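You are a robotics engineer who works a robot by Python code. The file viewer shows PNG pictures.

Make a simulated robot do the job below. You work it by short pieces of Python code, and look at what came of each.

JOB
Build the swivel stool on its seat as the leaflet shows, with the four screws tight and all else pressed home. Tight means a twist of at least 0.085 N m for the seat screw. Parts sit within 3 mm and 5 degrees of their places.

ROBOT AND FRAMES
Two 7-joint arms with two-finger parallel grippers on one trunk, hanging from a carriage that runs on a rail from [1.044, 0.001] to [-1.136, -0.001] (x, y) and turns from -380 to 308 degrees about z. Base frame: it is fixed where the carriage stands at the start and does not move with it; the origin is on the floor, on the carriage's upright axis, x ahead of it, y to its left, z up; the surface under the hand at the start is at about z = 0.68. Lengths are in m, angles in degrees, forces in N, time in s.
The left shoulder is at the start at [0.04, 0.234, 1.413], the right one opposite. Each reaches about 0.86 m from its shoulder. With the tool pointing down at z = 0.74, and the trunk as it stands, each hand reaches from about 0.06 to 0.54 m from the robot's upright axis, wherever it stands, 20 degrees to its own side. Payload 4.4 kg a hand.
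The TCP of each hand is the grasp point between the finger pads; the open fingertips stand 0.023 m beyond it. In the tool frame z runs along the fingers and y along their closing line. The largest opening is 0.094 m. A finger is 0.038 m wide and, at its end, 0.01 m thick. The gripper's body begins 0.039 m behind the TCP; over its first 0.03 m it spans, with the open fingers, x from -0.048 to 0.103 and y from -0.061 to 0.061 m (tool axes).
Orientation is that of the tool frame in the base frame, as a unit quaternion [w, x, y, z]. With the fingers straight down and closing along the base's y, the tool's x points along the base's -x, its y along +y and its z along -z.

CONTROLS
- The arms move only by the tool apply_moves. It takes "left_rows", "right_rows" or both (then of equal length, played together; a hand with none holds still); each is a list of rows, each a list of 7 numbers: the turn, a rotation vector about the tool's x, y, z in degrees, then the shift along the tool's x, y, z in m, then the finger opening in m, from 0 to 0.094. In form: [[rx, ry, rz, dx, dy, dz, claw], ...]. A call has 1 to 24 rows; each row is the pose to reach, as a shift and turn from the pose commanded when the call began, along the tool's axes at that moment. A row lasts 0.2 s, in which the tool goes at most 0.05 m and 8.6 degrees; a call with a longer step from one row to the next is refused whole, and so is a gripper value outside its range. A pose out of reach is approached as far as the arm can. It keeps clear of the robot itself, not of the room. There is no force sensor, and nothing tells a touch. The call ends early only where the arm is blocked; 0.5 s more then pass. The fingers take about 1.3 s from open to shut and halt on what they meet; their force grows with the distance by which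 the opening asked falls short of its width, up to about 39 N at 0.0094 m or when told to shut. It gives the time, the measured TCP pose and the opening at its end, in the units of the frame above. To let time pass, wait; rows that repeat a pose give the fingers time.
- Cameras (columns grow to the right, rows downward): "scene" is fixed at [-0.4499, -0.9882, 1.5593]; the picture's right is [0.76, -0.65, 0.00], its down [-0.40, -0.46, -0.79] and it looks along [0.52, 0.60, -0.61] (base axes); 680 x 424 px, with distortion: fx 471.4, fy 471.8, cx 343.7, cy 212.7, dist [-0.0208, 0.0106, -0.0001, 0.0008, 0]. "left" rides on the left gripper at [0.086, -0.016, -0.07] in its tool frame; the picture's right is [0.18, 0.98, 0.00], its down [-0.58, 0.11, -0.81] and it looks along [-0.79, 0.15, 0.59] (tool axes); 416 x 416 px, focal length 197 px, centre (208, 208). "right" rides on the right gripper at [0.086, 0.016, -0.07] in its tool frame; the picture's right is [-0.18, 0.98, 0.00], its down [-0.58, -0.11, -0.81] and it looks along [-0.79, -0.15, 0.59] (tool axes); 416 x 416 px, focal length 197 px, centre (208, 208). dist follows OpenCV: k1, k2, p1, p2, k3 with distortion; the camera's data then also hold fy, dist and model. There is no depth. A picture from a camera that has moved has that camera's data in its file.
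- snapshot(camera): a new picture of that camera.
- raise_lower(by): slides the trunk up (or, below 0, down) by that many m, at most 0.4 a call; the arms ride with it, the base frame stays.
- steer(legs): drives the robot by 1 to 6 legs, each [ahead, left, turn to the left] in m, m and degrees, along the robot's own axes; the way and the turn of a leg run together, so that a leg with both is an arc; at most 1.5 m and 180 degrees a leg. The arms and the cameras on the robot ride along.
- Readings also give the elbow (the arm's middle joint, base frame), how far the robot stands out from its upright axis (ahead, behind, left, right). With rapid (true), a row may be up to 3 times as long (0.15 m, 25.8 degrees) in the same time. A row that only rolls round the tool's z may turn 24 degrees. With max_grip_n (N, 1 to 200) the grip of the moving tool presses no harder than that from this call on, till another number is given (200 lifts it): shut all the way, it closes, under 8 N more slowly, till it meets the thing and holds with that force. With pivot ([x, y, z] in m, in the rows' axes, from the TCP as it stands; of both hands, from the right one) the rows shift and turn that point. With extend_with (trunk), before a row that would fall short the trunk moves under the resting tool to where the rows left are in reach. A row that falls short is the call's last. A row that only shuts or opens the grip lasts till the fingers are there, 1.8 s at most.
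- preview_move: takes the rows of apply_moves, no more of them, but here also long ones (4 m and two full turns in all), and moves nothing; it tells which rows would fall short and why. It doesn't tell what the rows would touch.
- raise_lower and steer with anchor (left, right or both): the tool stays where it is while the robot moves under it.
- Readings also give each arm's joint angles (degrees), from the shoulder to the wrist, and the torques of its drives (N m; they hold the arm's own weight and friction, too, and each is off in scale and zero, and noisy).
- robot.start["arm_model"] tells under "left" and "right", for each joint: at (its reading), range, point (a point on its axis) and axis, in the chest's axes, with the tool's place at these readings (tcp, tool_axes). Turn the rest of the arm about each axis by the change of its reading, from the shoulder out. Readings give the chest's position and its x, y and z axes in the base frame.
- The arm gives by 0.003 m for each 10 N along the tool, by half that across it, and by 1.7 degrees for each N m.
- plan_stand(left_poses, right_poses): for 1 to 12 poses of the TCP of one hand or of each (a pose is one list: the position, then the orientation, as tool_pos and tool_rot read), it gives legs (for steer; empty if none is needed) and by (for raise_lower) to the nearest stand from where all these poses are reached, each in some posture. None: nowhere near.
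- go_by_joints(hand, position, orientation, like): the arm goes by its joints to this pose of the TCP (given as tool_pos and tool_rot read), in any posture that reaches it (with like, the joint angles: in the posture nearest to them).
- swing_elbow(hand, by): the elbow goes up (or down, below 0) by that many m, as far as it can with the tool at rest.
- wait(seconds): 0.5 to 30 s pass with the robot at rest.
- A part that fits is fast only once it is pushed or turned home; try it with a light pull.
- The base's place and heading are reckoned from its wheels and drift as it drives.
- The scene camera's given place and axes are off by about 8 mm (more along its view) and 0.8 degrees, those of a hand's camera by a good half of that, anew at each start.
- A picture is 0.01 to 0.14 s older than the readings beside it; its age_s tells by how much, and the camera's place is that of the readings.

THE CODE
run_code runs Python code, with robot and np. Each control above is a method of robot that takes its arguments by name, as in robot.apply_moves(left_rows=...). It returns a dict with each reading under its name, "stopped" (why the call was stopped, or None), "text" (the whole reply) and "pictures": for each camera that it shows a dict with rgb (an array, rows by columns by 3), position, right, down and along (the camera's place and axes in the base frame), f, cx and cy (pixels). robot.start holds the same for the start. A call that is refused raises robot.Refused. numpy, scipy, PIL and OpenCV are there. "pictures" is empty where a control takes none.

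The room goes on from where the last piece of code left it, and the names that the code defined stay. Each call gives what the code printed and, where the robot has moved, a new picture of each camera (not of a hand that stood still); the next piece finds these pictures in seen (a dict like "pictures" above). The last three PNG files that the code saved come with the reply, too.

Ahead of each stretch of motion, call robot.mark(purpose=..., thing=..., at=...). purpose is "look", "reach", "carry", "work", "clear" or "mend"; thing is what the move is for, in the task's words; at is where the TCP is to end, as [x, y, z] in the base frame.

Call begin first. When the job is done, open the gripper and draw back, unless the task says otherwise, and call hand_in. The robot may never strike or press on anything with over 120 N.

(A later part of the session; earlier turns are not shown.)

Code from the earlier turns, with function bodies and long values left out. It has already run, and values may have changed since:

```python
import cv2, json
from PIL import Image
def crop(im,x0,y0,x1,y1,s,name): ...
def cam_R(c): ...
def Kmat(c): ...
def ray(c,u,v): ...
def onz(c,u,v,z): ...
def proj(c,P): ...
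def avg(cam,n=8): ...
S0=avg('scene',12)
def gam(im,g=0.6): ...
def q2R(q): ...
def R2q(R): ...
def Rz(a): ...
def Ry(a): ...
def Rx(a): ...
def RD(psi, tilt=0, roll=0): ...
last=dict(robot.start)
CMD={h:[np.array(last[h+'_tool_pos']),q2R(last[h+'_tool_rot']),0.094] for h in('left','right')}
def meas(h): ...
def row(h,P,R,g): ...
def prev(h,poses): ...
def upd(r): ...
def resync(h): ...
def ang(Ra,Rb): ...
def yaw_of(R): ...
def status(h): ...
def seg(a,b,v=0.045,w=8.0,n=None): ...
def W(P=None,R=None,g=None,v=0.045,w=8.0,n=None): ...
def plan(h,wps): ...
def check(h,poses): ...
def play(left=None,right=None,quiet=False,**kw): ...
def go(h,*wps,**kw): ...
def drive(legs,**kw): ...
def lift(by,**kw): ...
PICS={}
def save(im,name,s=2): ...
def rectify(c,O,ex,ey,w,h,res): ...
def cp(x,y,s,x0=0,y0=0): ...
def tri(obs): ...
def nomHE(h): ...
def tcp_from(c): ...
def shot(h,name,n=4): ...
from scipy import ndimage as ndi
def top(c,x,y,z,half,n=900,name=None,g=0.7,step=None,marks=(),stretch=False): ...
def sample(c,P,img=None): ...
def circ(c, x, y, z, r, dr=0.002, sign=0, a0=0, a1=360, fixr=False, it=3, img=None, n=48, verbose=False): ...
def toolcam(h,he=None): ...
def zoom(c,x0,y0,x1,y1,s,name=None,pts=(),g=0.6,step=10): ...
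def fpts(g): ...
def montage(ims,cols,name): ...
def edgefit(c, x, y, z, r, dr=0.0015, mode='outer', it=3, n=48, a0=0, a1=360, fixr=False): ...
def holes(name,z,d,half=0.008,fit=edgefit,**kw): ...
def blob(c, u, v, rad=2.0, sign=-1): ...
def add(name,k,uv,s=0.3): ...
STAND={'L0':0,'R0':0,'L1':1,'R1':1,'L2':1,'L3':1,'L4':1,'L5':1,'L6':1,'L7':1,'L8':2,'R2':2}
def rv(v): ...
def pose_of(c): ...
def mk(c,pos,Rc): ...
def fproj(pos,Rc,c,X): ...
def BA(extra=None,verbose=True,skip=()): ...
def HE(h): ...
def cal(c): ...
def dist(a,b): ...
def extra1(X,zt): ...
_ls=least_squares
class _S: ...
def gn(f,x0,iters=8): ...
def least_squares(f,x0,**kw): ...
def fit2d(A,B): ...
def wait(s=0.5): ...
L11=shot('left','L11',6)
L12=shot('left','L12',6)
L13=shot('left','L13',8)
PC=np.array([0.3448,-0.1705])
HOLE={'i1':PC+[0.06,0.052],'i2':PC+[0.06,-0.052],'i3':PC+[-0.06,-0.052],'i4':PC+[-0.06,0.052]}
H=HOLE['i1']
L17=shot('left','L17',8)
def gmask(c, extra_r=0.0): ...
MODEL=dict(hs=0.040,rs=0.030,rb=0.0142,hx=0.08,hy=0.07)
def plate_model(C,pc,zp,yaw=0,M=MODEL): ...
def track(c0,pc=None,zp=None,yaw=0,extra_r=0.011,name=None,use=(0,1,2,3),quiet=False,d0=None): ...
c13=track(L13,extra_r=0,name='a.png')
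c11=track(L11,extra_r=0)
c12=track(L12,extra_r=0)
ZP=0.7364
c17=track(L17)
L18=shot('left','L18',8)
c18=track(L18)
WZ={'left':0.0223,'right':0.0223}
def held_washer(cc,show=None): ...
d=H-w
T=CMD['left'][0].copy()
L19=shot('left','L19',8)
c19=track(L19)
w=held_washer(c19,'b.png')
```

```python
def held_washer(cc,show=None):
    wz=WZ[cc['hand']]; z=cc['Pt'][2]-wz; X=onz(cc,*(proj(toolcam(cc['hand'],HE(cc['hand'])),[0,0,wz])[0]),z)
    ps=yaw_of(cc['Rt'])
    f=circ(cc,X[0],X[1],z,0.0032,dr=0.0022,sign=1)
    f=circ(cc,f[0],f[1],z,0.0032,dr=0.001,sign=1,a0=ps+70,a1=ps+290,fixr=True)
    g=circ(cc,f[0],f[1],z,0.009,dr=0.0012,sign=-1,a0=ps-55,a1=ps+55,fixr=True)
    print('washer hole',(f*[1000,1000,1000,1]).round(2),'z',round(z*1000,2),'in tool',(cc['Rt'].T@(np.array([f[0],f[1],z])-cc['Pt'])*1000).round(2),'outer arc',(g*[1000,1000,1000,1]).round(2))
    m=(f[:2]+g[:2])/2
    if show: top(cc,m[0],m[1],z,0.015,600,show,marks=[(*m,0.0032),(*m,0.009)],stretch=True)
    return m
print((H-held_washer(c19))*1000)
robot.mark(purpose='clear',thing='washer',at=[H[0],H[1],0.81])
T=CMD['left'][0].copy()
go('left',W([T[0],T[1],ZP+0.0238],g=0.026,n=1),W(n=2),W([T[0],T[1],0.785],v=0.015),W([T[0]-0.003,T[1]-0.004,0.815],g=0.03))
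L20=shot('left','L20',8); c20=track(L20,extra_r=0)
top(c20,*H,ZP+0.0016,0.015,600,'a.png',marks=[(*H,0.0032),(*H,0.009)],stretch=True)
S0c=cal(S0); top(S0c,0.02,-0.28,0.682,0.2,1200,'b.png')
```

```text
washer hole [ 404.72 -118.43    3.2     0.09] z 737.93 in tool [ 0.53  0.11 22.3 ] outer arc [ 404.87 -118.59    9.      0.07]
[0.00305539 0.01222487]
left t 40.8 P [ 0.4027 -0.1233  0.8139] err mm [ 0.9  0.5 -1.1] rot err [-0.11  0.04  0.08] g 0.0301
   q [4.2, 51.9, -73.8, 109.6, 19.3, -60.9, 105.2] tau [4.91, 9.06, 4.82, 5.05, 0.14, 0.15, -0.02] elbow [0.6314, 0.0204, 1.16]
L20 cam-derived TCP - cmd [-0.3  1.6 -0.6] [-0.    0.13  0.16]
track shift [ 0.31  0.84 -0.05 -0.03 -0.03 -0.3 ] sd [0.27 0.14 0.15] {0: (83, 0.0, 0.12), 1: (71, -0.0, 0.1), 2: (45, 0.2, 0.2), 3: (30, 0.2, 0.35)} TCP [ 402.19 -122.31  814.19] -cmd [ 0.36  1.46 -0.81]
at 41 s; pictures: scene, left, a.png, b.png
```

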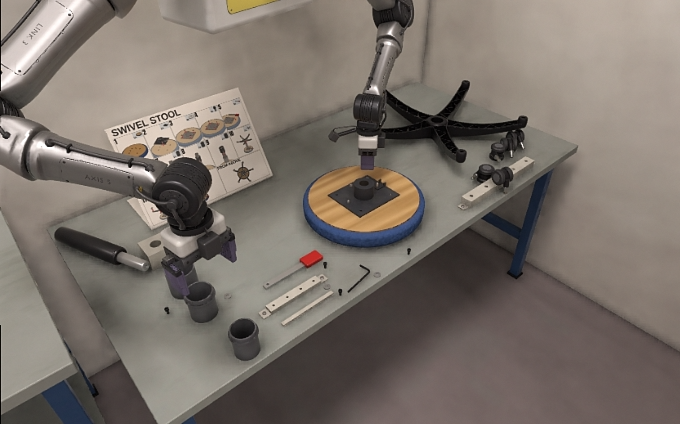

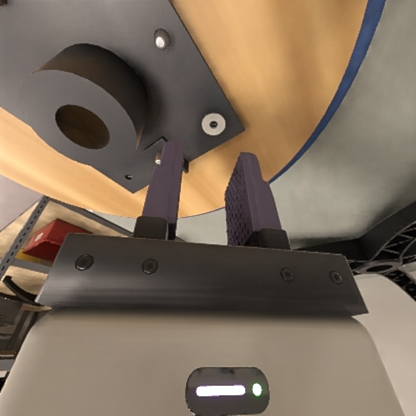

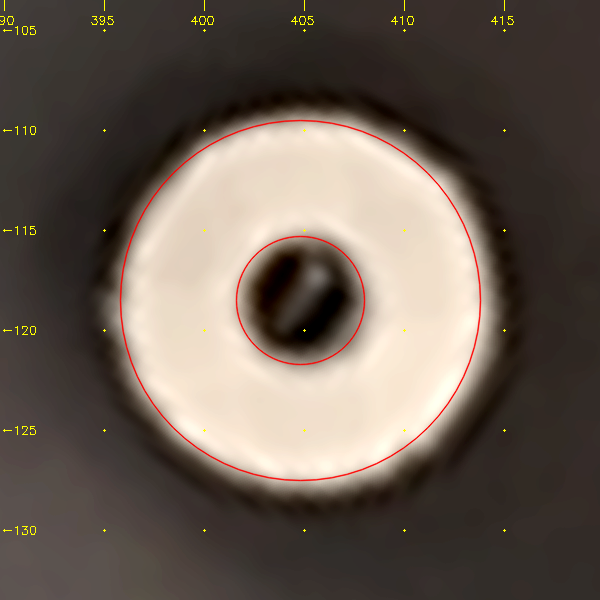

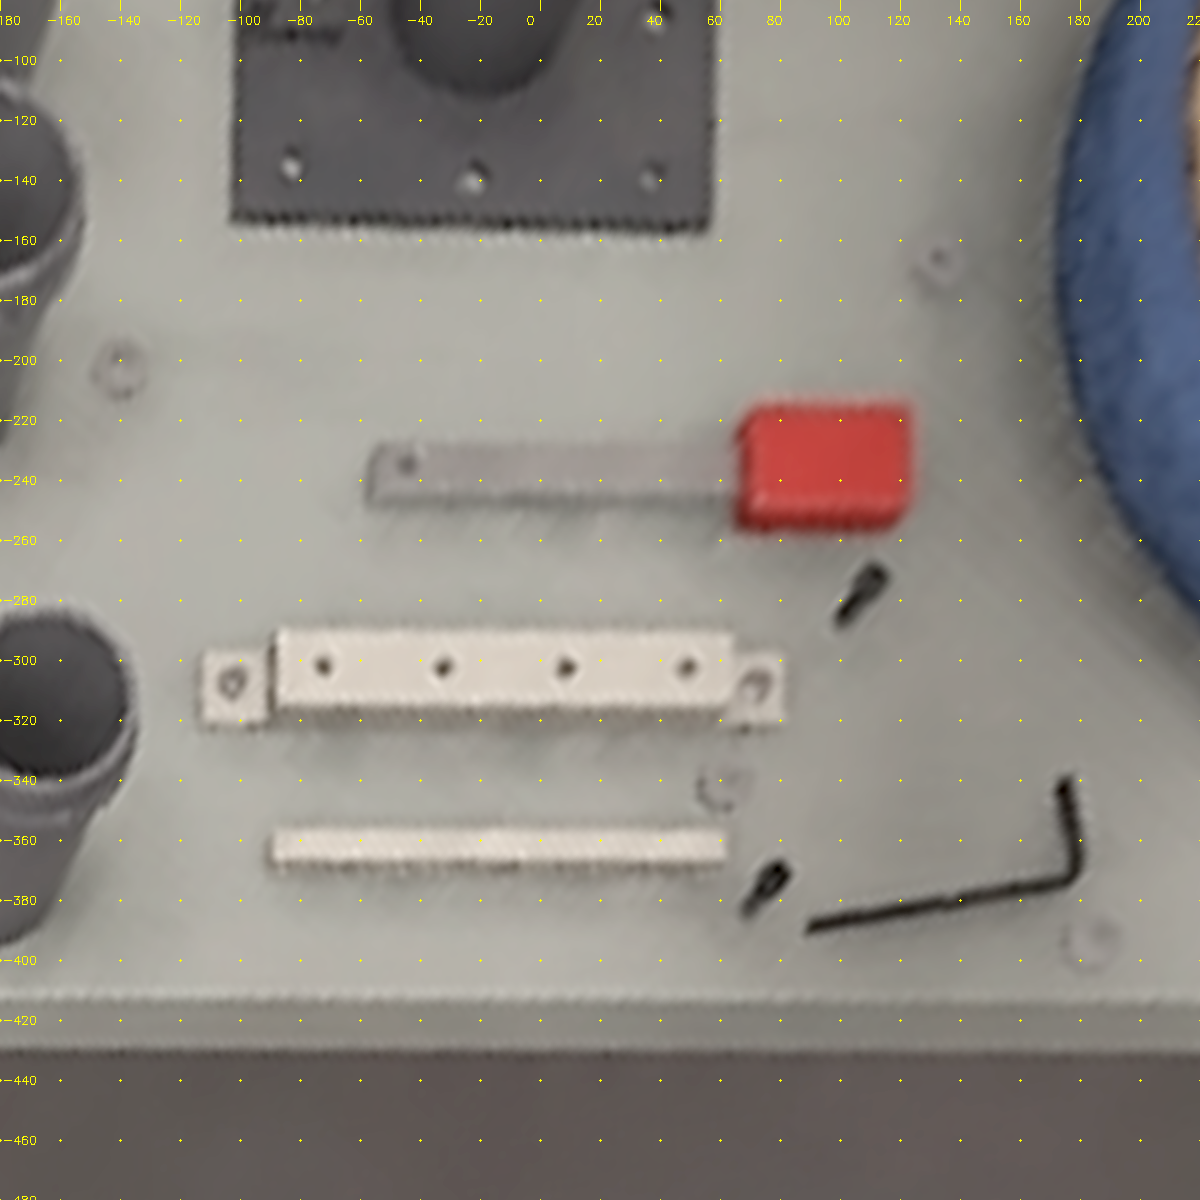

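```python
Wp=np.array([0.1837,-0.3931]); fw=Rz(-80)[:2,0]; T=Wp+0.005*fw
robot.mark(purpose='reach',thing='washer',at=[T[0],T[1],0.703])
pl=plan('left',[W([0.33,-0.21,0.82],RD(-57)),W([0.21,-0.37,0.785],RD(-78)),W([T[0],T[1],0.75],RD(-80)),W([T[0],T[1],0.722],v=0.015)]); print(len(pl),check('left',pl+[([T[0],T[1],0.70],RD(-80),0.03)]))
play(left=pl)
L21=shot('left','L21',8); c=cal(L21); STAND['L21']=2
top(c,Wp[0],Wp[1],0.6812,0.035,800,'a.png'); top(c,0.07,-0.34,0.6812,0.06,900,'b.png')
```

```text
12 every row is in reach
left t 43.7 P [ 0.1862 -0.3963  0.7215] err mm [ 1.6  1.7 -0.5] rot err [ 0.    0.   -0.02] g 0.0301
   q [31.2, -3.3, -80.0, 36.7, 38.8, -53.0, 52.8] tau [15.94, -5.85, 4.78, 3.65, -0.08, 0.04, 0.03] elbow [0.335, -0.203, 1.0992]
L21 cam-derived TCP - cmd [ 0.4  2.3 -0.7] [0.03 0.03 0.09]
at 44 s; pictures: scene, left, a.png, b.png
```

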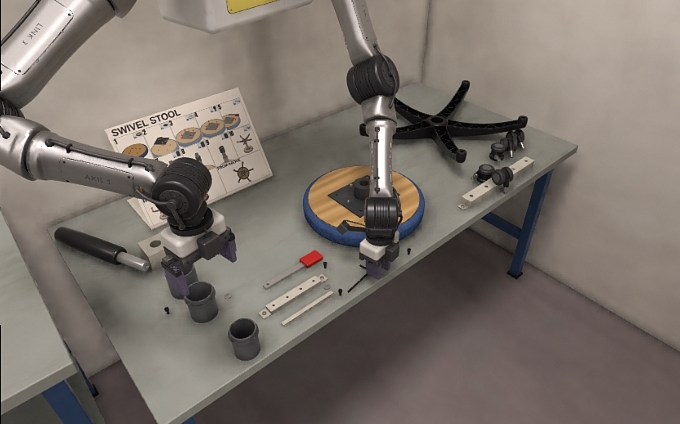

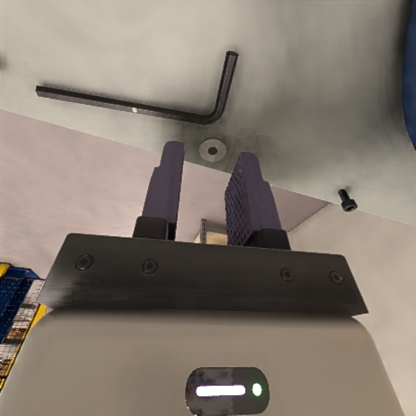

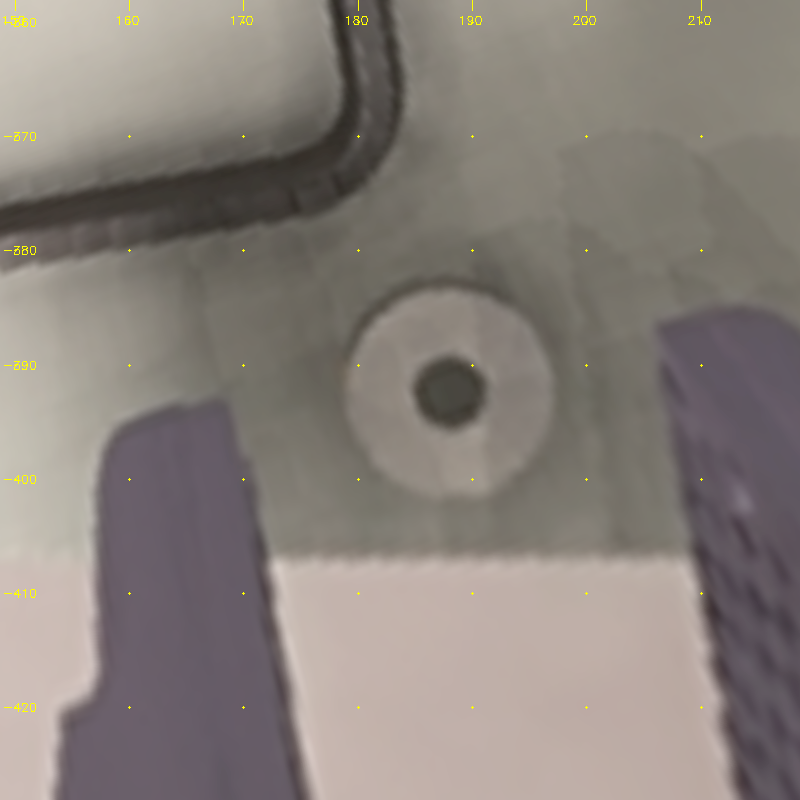

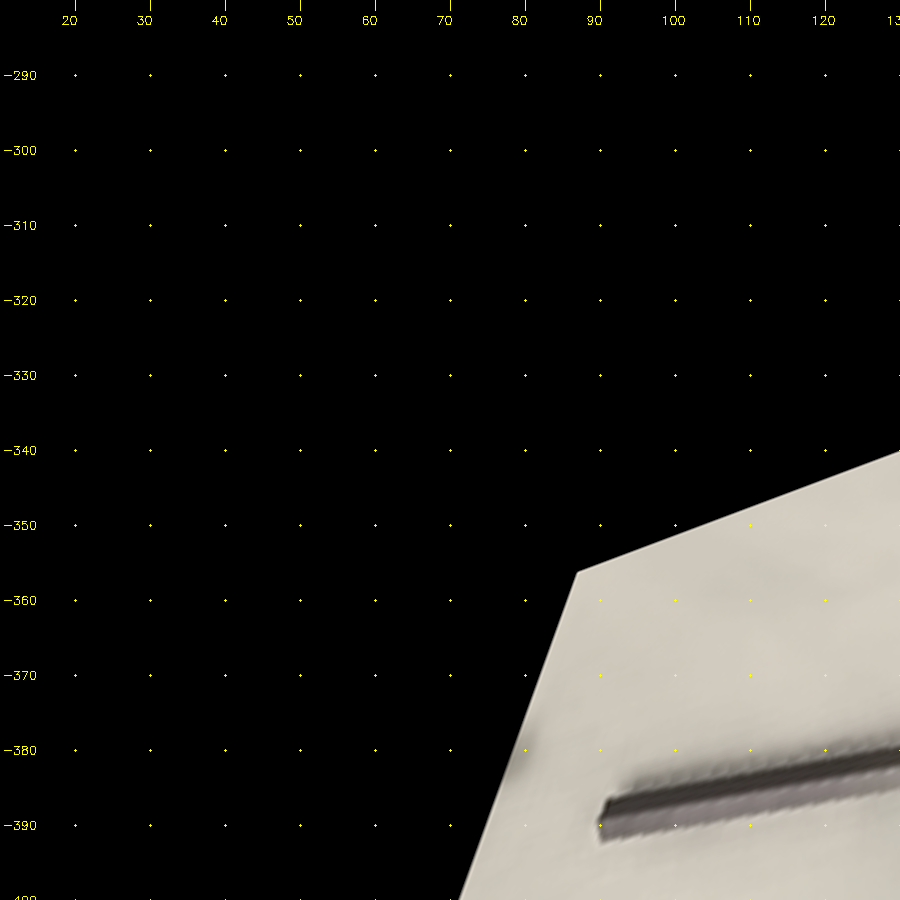

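```python
def pinch_washer(h,name,guess,off,zt=0.7015):
    c=cal(PICS[name]); f=circ(c,guess[0],guess[1],0.6812,0.009,dr=0.003,sign=-1,verbose=True)
    P,R=pose_of(PICS[name]); T=CMD[h][0].copy(); T[:2]+=f[:2]-off*R[:2,0]-P[:2]; print('shift',(T-CMD[h][0])*1000)
    go(h,W([T[0],T[1],0.709],g=0.026,n=1),W([T[0],T[1],zt],n=2),W(n=1),W(g=0.0,n=1),max_grip_n=14)
    return f
f=pinch_washer('left','L21',(0.188,-0.3923),0.004)
L22=shot('left','L22',6); zoom(L22,160,120,260,220,7,'a.png')
if 0.014<last['left_gripper_width']<0.019:
    H=HOLE['i2']; psi=-80; T=CMD['left'][0].copy(); Q=H+0.004*Rz(psi)[:2,0]
    robot.mark(purpose='carry',thing='washer',at=[Q[0],Q[1],0.76])
    pl=plan('left',[W([T[0],T[1],0.72],n=1),W([T[0]+0.012,T[1]+0.008,0.76],n=1),W([0.24,-0.355,0.785]),W([Q[0]-0.012,Q[1]-0.014,0.79],RD(psi)),W([Q[0],Q[1],0.778],n=1),W([Q[0],Q[1],ZP+0.028],n=2)]); print(len(pl),check('left',pl))
    play(left=pl)
    L23=shot('left','L23',8); cc=track(L23,name='b.png'); w=held_washer(cc,'c.png'); print('offset',(H-w)*1000)
```

```text
circle 0.1880 -0.3924 r 0.0090 res 0.06
shift [ 3.1213702 -0.3610951  0.       ]
left t 46.1 P [ 0.1862 -0.3992  0.7035] err mm [-1.5 -0.8  2. ] rot err [ 0.    0.   -0.02] g 0.0161
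   q [31.6, -10.4, -77.9, 20.4, 41.9, -46.0, 44.6] tau [12.57, -3.82, 3.45, -0.05, -0.19, 1.14, -0.1] elbow [0.2937, -0.21, 1.1074]
L22 cam-derived TCP - cmd [-2.9 -1.7  1.8] [ 0.04 -0.    0.08]
12 every row is in reach
left t 48.9 P [ 0.4037 -0.2249  0.7621] err mm [-1.8  1.5 -2.3] rot err [ 0.    0.   -0.02] g 0.0162
   q [20.5, 42.1, -82.7, 89.9, 31.6, -54.6, 64.4] tau [9.38, 6.64, 6.25, 3.65, -0.05, 0.05, 0.12] elbow [0.5978, -0.0655, 1.1359]
L23 cam-derived TCP - cmd [-3.4  1.8 -1.3] [0.15 0.05 0.03]
track shift [ 1.13  0.01 -0.22 -0.03 -0.04 -0.01] sd [0.08 0.11 0.11] {0: (18, 0.1, 0.1), 1: (34, -0.0, 0.15), 2: (22, -0.0, 0.1), 3: (2, 1.1, 1.1)} TCP [ 404.05 -224.79  762.42] -cmd [-1.44  1.65 -1.98]
washer hole [ 403.44 -222.76    3.2     0.18] z 740.12 in tool [ 2.09 -0.26 22.3 ] outer arc [ 402.85 -220.35    9.      0.08]
offset [ 1.65453741 -0.94164893]
at 49 s; pictures: scene, left, a.png, b.png, c.png
```

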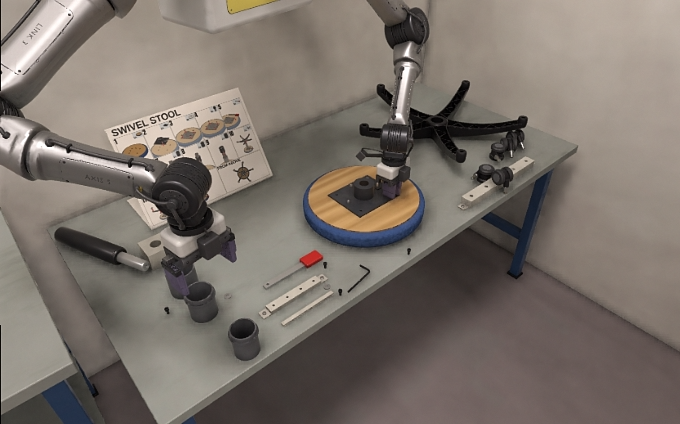

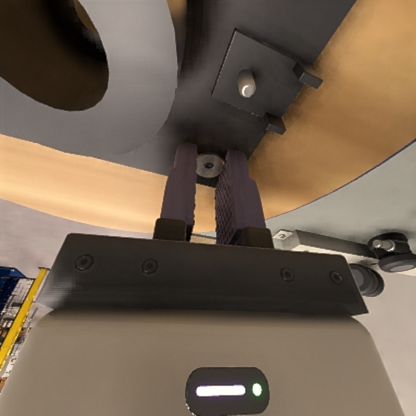

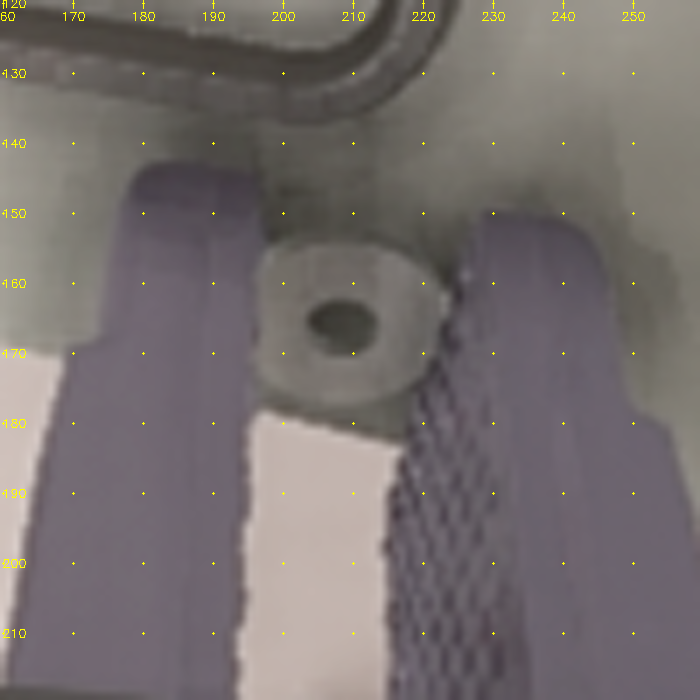

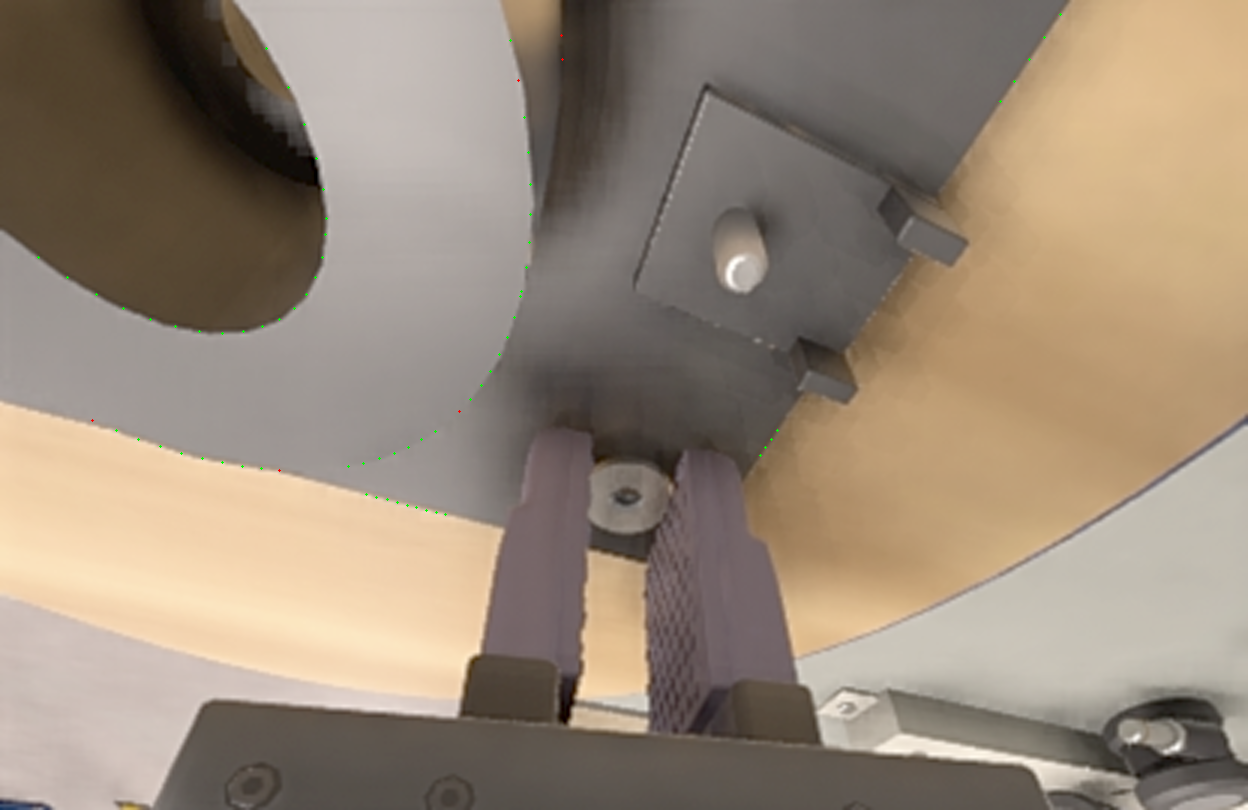

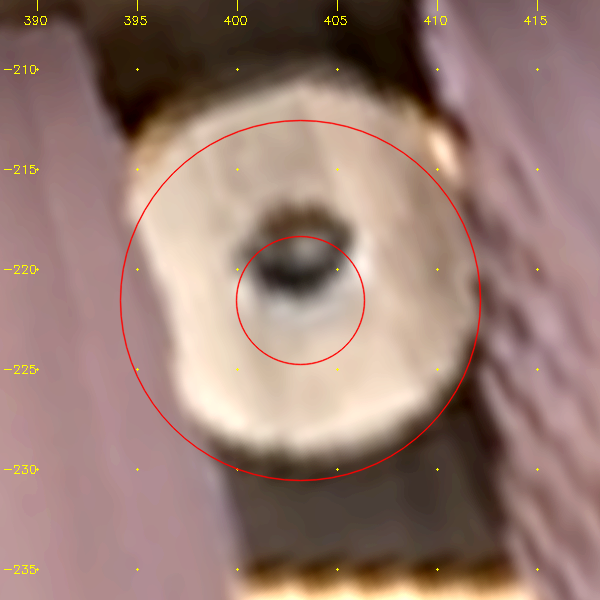

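```python
def held_washer(cc,show=None,off=0.0):
    wz=WZ[cc['hand']]; z=cc['Pt'][2]-wz; X=onz(cc,*(proj(toolcam(cc['hand'],HE(cc['hand'])),[off,0,wz])[0]),z)
    ps=yaw_of(cc['Rt'])
    g=circ(cc,X[0],X[1],z,0.009,dr=0.003,sign=-1,a0=ps-55,a1=ps+55,fixr=True)
    f=circ(cc,g[0],g[1],z,0.0032,dr=0.001,sign=1,a0=ps+70,a1=ps+290,fixr=True)
    print('washer hole',(f*[1000,1000,1000,1]).round(2),'z',round(z*1000,2),'in tool',(cc['Rt'].T@(np.array([f[0],f[1],z])-cc['Pt'])*1000).round(2),'outer arc',(g*[1000,1000,1000,1]).round(2))
    m=(f[:2]+g[:2])/2
    if show: top(cc,m[0],m[1],z,0.015,600,show,marks=[(*m,0.0032),(*m,0.009)],stretch=True)
    return m
w=held_washer(cc,'a.png',0.0045); d=H-w; print(d*1000)
T=CMD['left'][0].copy(); T[:2]+=d; zc=T[2]-(cc['Pt'][2]-ZP-0.0239)-0.0008
go('left',W([T[0],T[1],T[2]],n=1),W([T[0],T[1],zc],n=2))
L24=shot('left','L24',8); cc=track(L24); w=held_washer(cc,'b.png',0.0045); print('offset',(H-w)*1000)
```

```text
washer hole [ 403.18 -219.96    3.2     0.08] z 740.12 in tool [ 4.9  -0.03 22.3 ] outer arc [ 403.34 -220.08    9.      0.06]
[ 1.54148933 -2.48110776]
left t 49.9 P [ 0.4056 -0.2266  0.7607] err mm [-1.4  2.3 -0.8] rot err [ 0.    0.   -0.02] g 0.0162
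   q [21.6, 42.0, -84.0, 89.2, 32.3, -53.9, 64.7] tau [9.21, 6.36, 6.85, 2.88, 0.12, 0.15, -0.12] elbow [0.5989, -0.0714, 1.1356]
L24 cam-derived TCP - cmd [-2.6  1.  -0.3] [0.1  0.01 0.11]
track shift [ 1.18 -0.22 -0.26 -0.08 -0.06 -0.  ] sd [0.13 0.12 0.14] {0: (18, 0.11, 0.11), 1: (29, -0.19, 0.31), 2: (19, -0.09, 0.1), 3: (2, 0.34, 0.34)} TCP [ 406.26 -227.58  760.8 ] -cmd [-0.77  1.34 -0.68]
washer hole [ 405.48 -222.9     3.2     0.08] z 738.5 in tool [ 4.76  0.03 22.3 ] outer arc [ 405.58 -222.93    9.      0.08]
offset [-0.7333667   0.41491562]
at 50 s; pictures: scene, a.png, b.png
```

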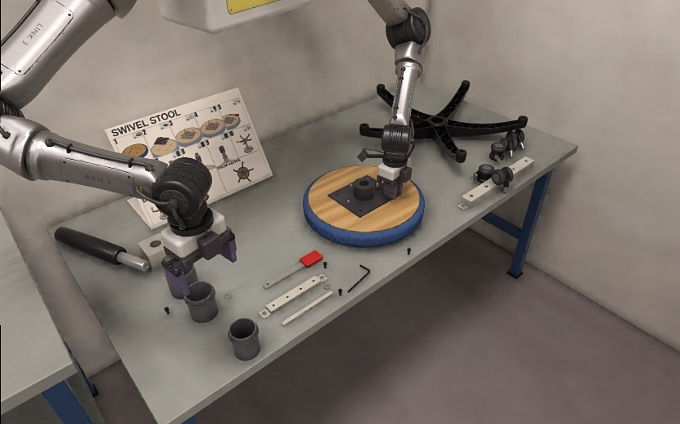

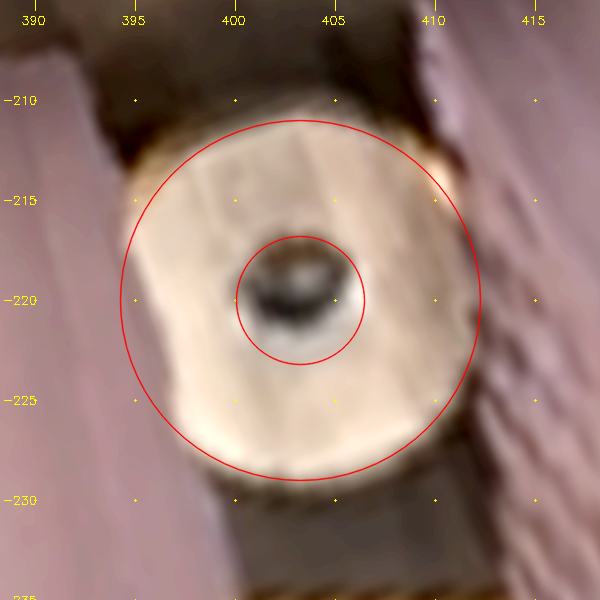

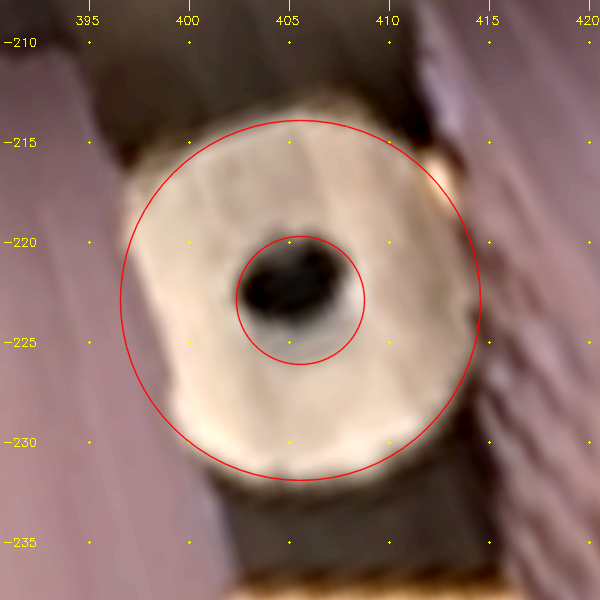

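```python
T=CMD['left'][0].copy(); T[:2]+=[-0.0007,0.0005]
go('left',W([T[0],T[1],T[2]+0.0006],n=1),W([T[0],T[1],T[2]-0.0008],n=1))
L25=shot('left','L25',8); cc=track(L25); w=held_washer(cc,'b.png',0.0045); print('offset',(H-w)*1000)
```

```text
left t 50.4 P [ 0.4047 -0.2266  0.7616] err mm [-1.6  1.8  0.9] rot err [ 0.    0.   -0.02] g 0.0162
   q [21.5, 42.0, -84.0, 89.3, 32.1, -53.9, 64.8] tau [9.01, 5.69, 6.78, 2.44, 0.07, 0.32, 0.01] elbow [0.5989, -0.0714, 1.1356]
L25 cam-derived TCP - cmd [-1.9  2.  -0.7] [0.09 0.   0.06]
track shift [ 1.02 -0.43 -0.17 -0.12 -0.09  0.  ] sd [0.13 0.13 0.14] {0: (18, 0.1, 0.1), 1: (32, -0.11, 0.3), 2: (20, -0.04, 0.11), 3: (2, 0.6, 0.6)} TCP [ 405.71 -227.06  760.82] -cmd [-0.62  1.36  0.14]
washer hole [ 404.89 -222.4     3.2     0.05] z 738.52 in tool [ 4.77 -0.03 22.29] outer arc [ 405.06 -222.45    9.      0.1 ]
offset [-0.17663168 -0.07360384]
at 50 s; pictures: scene, b.png
```

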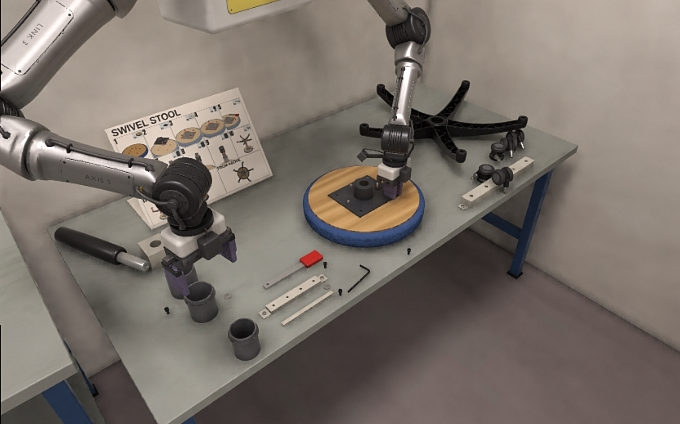

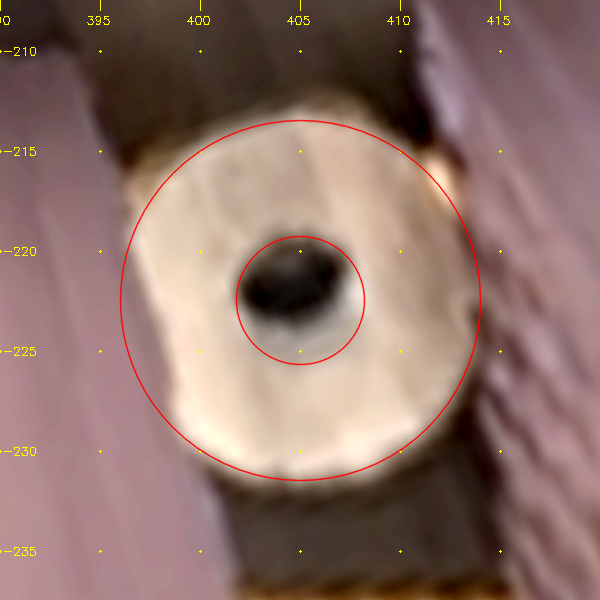

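```python
robot.mark(purpose='reach',thing='washer',at=[0.031,-0.341,0.703])
T=CMD['left'][0].copy()
pL=plan('left',[W(g=0.026,n=1),W(n=2),W([T[0],T[1],0.785],v=0.015),W([T[0]+0.012,T[1]+0.012,0.835],g=0.03,v=0.02)])
pR=plan('right',[W([0.015,-0.342,0.79],RD(-5),0.02),W([0.031,-0.341,0.745],RD(0),0.006,v=0.025)]); print(check('right',pR))
play(left=pL,right=pR)
L26=shot('left','L26',8); cc=track(L26,extra_r=0)
a=top(cc,*H,ZP+0.0016,0.015,500,marks=[(*H,0.0032),(*H,0.009)],stretch=True)
R3=shot('right','R3',8); c=cal(R3); STAND['R3']=2
Image.fromarray(a).save('a.png'); top(c,0.06,-0.34,0.6812,0.065,1000,'b.png')
```

```text
every row is in reach
left t 53.3 P [ 0.4172 -0.2159  0.8353] err mm [-1.1  0.5  0.3] rot err [ 0.    0.   -0.02] g 0.0301
   q [22.3, 50.9, -81.8, 105.8, 32.8, -61.8, 67.3] tau [9.18, 7.2, 6.89, 4.02, 0.14, 0.21, -0.08] elbow [0.6392, -0.0548, 1.1703]
right t 53.3 P [ 0.0306 -0.3421  0.7459] err mm [-0.4 -1.1  0.9] rot err [0.   0.   0.11] g 0.0069
   q [14.1, 23.7, -63.9, 77.5, 25.6, -64.6, -27.8] tau [9.42, 1.78, 3.05, 5.83, -0.05, -0.23, -0.02] elbow [-0.2132, -0.2009, 1.0744]
L26 cam-derived TCP - cmd [-0.8 -0.3  0.5] [ 0.14 -0.03  0.03]
track shift [ 0.89  0.25 -0.32 -0.08 -0.09 -0.05] sd [0.39 0.21 0.33] {0: (100, 0.01, 0.1), 1: (42, -0.13, 0.28), 2: (22, -0.0, 0.09), 3: (4, 0.45, 0.45)} TCP [ 418.32 -216.18  835.25] -cmd [-0.01  0.24  0.25]
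R3 cam-derived TCP - cmd [ 0.2 -3.   2.7] [-0.05  0.06  0.11]
at 53 s; pictures: scene, right, left, a.png, b.png
```

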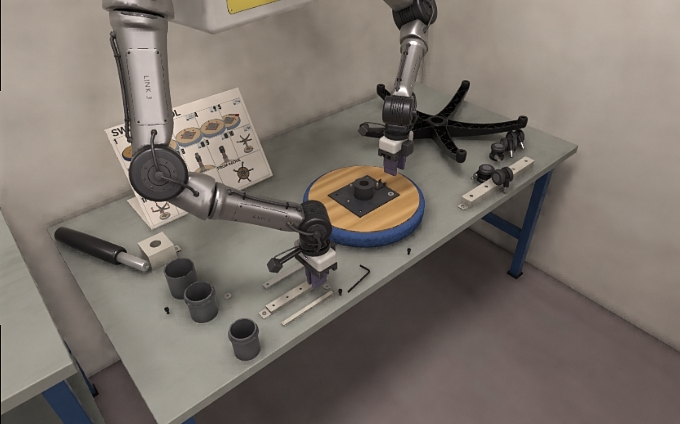

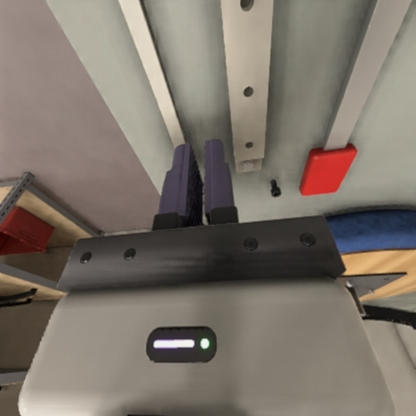

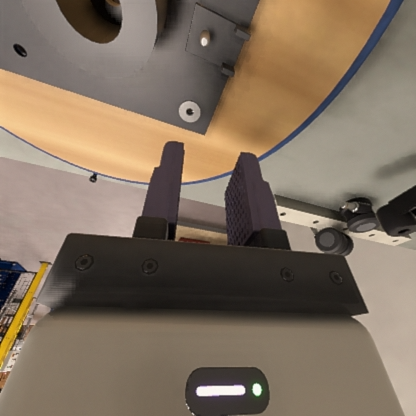

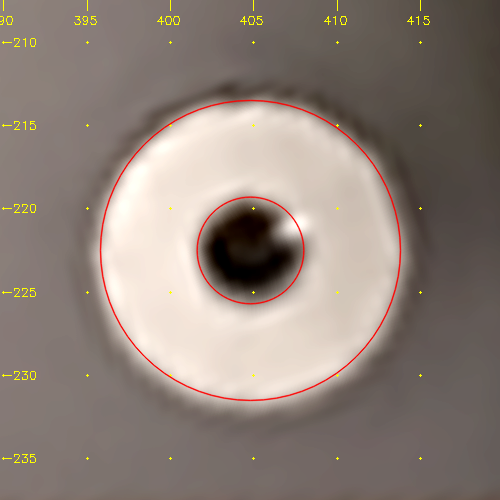

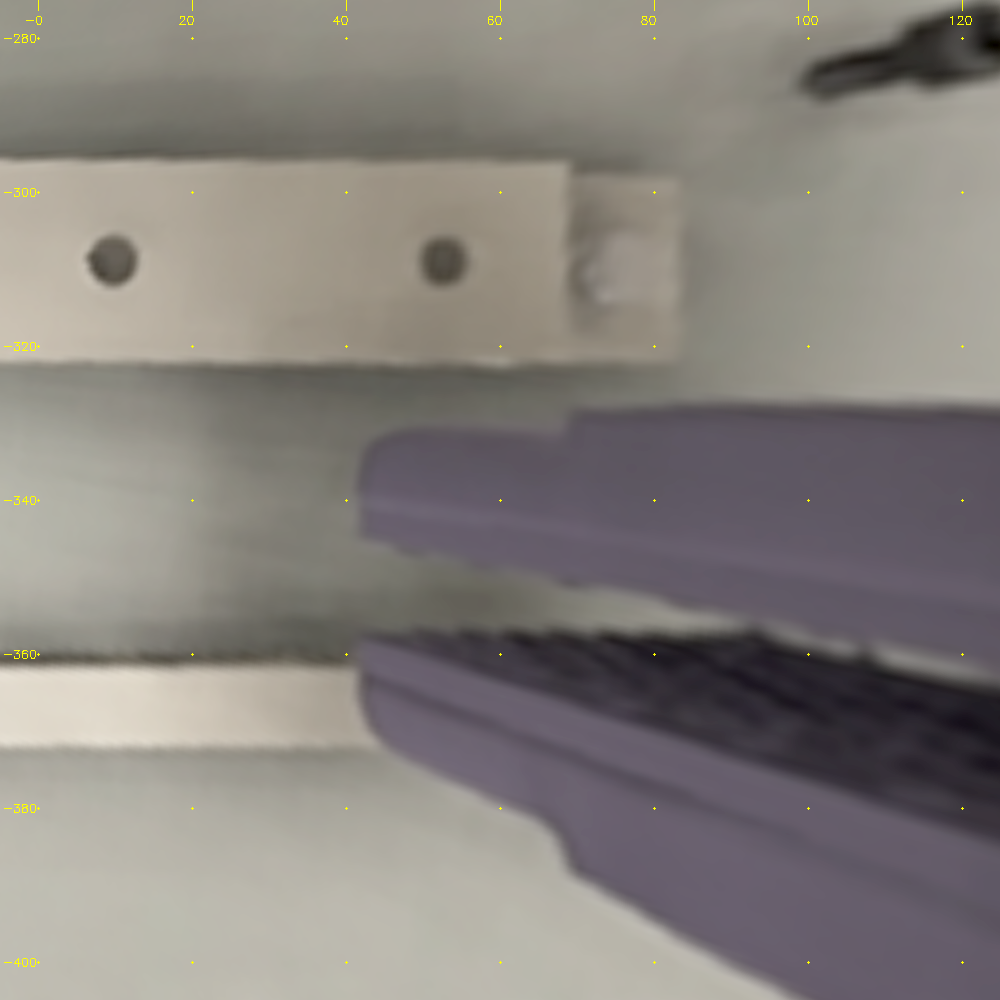

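```python
robot.mark(purpose='work',thing='washer',at=[0.078,-0.340,0.703])
go('right',W([0.029,-0.338,0.712],v=0.02),W([0.029,-0.338,0.7012],v=0.005))
R4=shot('right','R4',8); c=cal(R4); STAND['R4']=2
S6=shot('scene','S6',8)
top(c,0.04,-0.34,0.6812,0.05,900,'a.png'); zoom(S6,290,250,380,310,12,'b.png')
```

```text
right t 54.6 P [ 0.0274 -0.3412  0.7026] err mm [-1.6 -3.2  1.4] rot err [0. 0. 0.] g 0.0071
   q [14.3, 19.4, -64.4, 65.8, 25.4, -57.1, -30.5] tau [9.31, 0.83, 2.25, 3.67, -0.13, 0.1, -0.07] elbow [-0.1844, -0.1987, 1.066]
R4 cam-derived TCP - cmd [-0.  -1.7  3.8] [-0.01  0.01 -0.06]
at 55 s; pictures: scene, right, a.png, b.png
```

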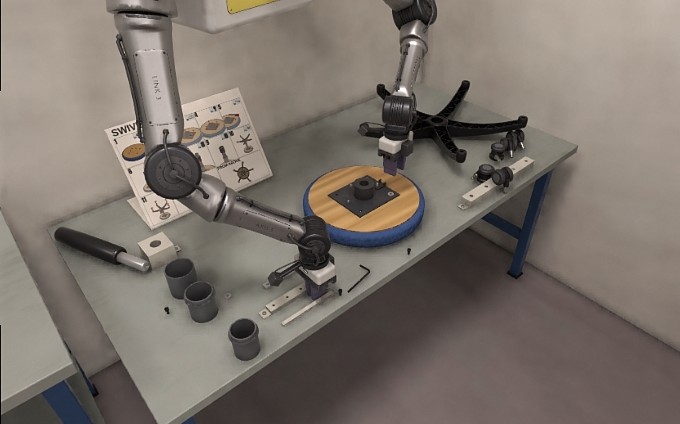

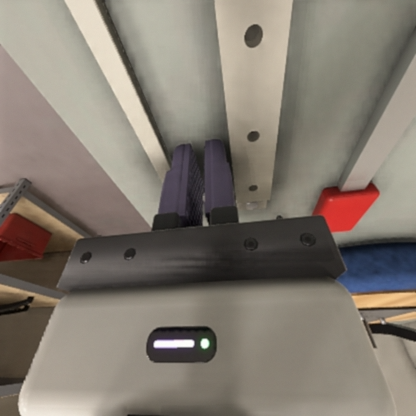

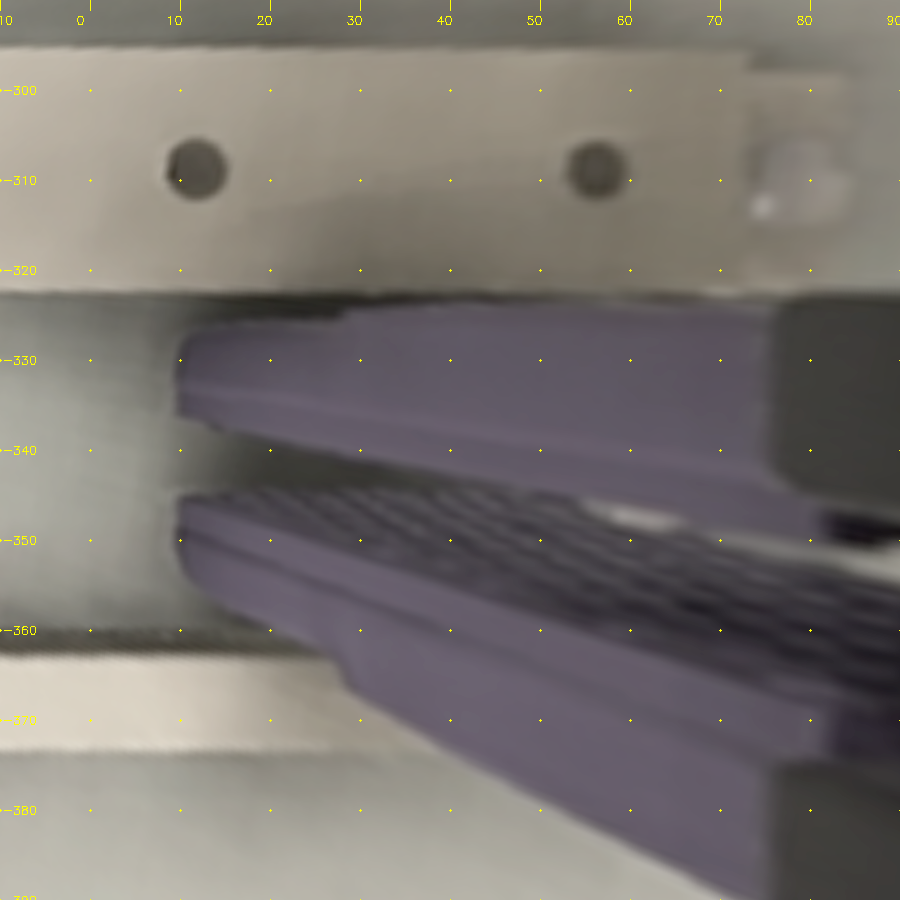

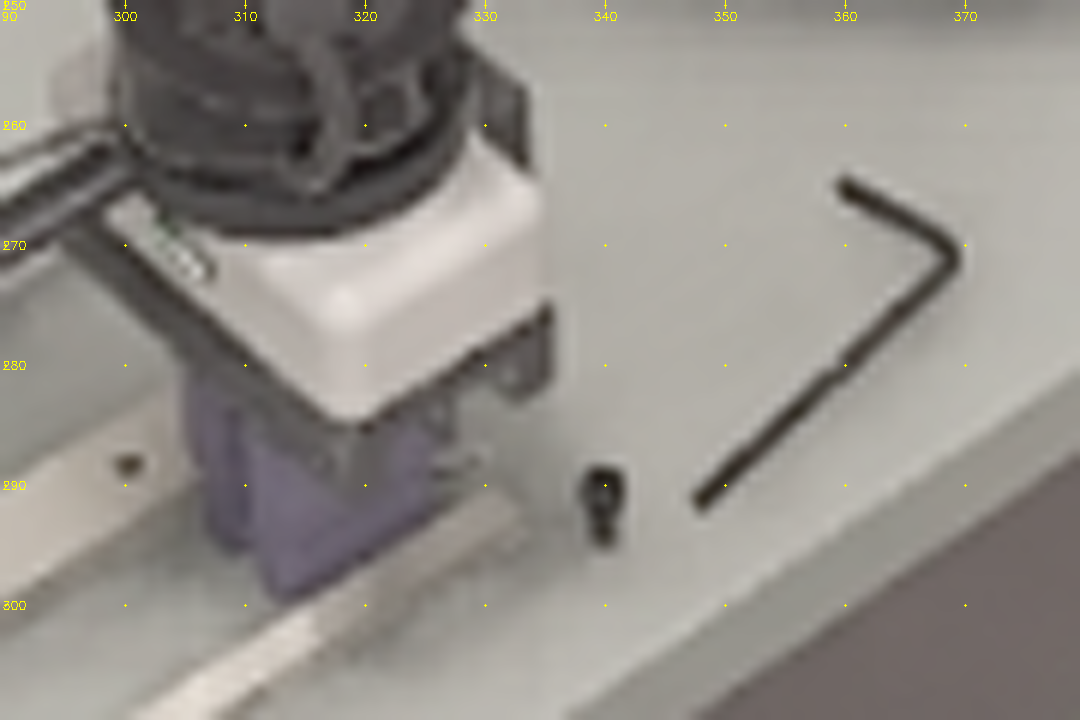

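```python
go('right',W([0.083,-0.338,0.7018],v=0.009),W([0.081,-0.338,0.712],n=1),W([0.09,-0.338,0.722],g=0.015,n=1),W([0.110,-0.338,0.722],g=0.03,n=2))
R5=shot('right','R5',8); c=cal(R5); STAND['R5']=2
top(c,0.10,-0.34,0.6812,0.05,900,'a.png')
```

```text
STOPPED t: 56.1
left_tool_pos: [0.4171, -0.2157, 0.8352]
left_tool_rot: [0.0, 0.643, 0.766, 0.0]
left_gripper_width: 0.0301
left_joint angles: [22.3, 50.9, -81.8, 105.9, 32.8, -61.8, 67.3]
left_joint torques: [9.17, 7.69, 6.72, 4.03, 0.08, 0.09, -0.11]
left_elbow: [0.6392, -0.0548, 1.1703]
right_tool_pos: [0.059, -0.3405, 0.7029]
right_tool_rot: [0.0, 0.0, 1.0, 0.0]
right_gripper_width: 0.0068
right_joint angles: [15.1, 15.8, -64.7, 63.4, 24.2, -58.0, -29.5]
right_joint torques: [10.15, -0.39, 2.44, 5.17, -0.03, -0.15, -0.03]
right_elbow: [-0.1621, -0.201, 1.06]
right joints allow a turn about the tool's z of: [190.0, -190.0]
trunk travel left (down, up): [-0.55, 0.22]
robot x, y, heading: [0.1165, 0.0027, -80.0]
stands out: [0.381, 0.094, 0.579, 0.393]
chest position: [0.1169, -0.0001, 1.4134]
chest axes: [[0.1723, -0.985, 0.0], [0.985, 0.1723, 0.0], [0.0, 0.0, 1.0]]
stopped in row 6 (right hand): the arm was blocked; the commanded pose is now the measured one
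R5 cam-derived TCP - cmd [ 0.2 -0.4 -0.1] [-0.03  0.07 -0.03]
at 56 s; pictures: scene, right, a.png
```

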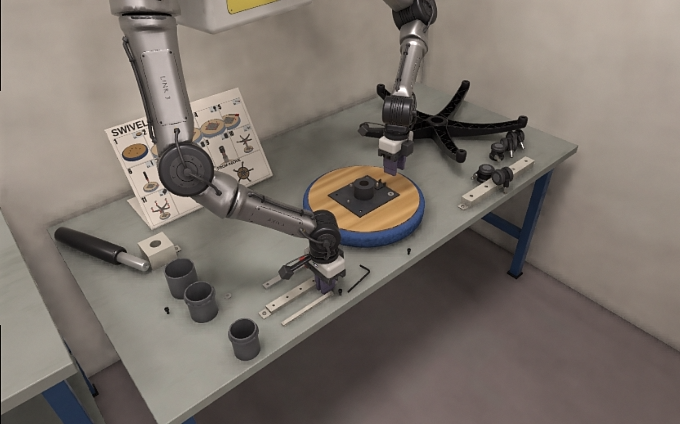

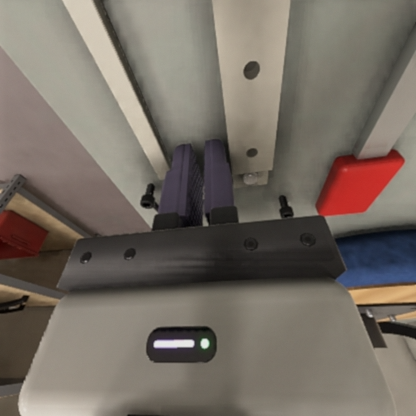

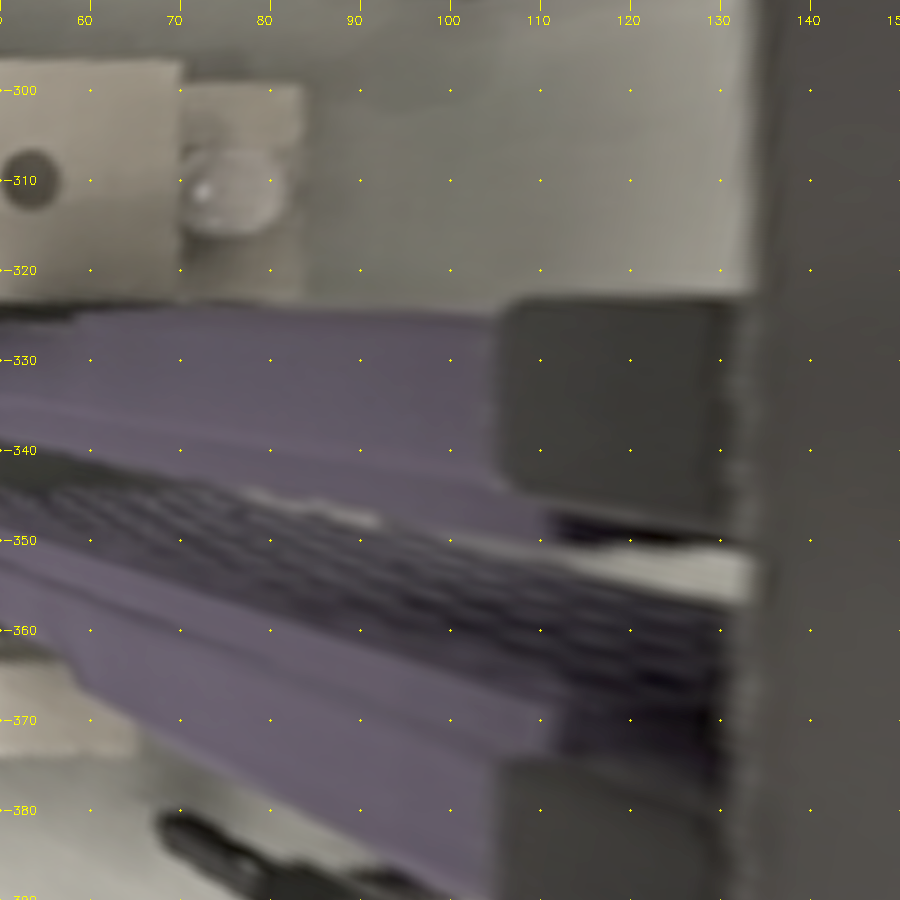

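```python
CMD['right'][2]=0.006
S7=shot('scene','S7',10)
zoom(S7,300,250,380,310,13,'a.png'); zoom(R5,140,130,300,240,7,'b.png')
```

```text
at 56 s; pictures: a.png, b.png
```

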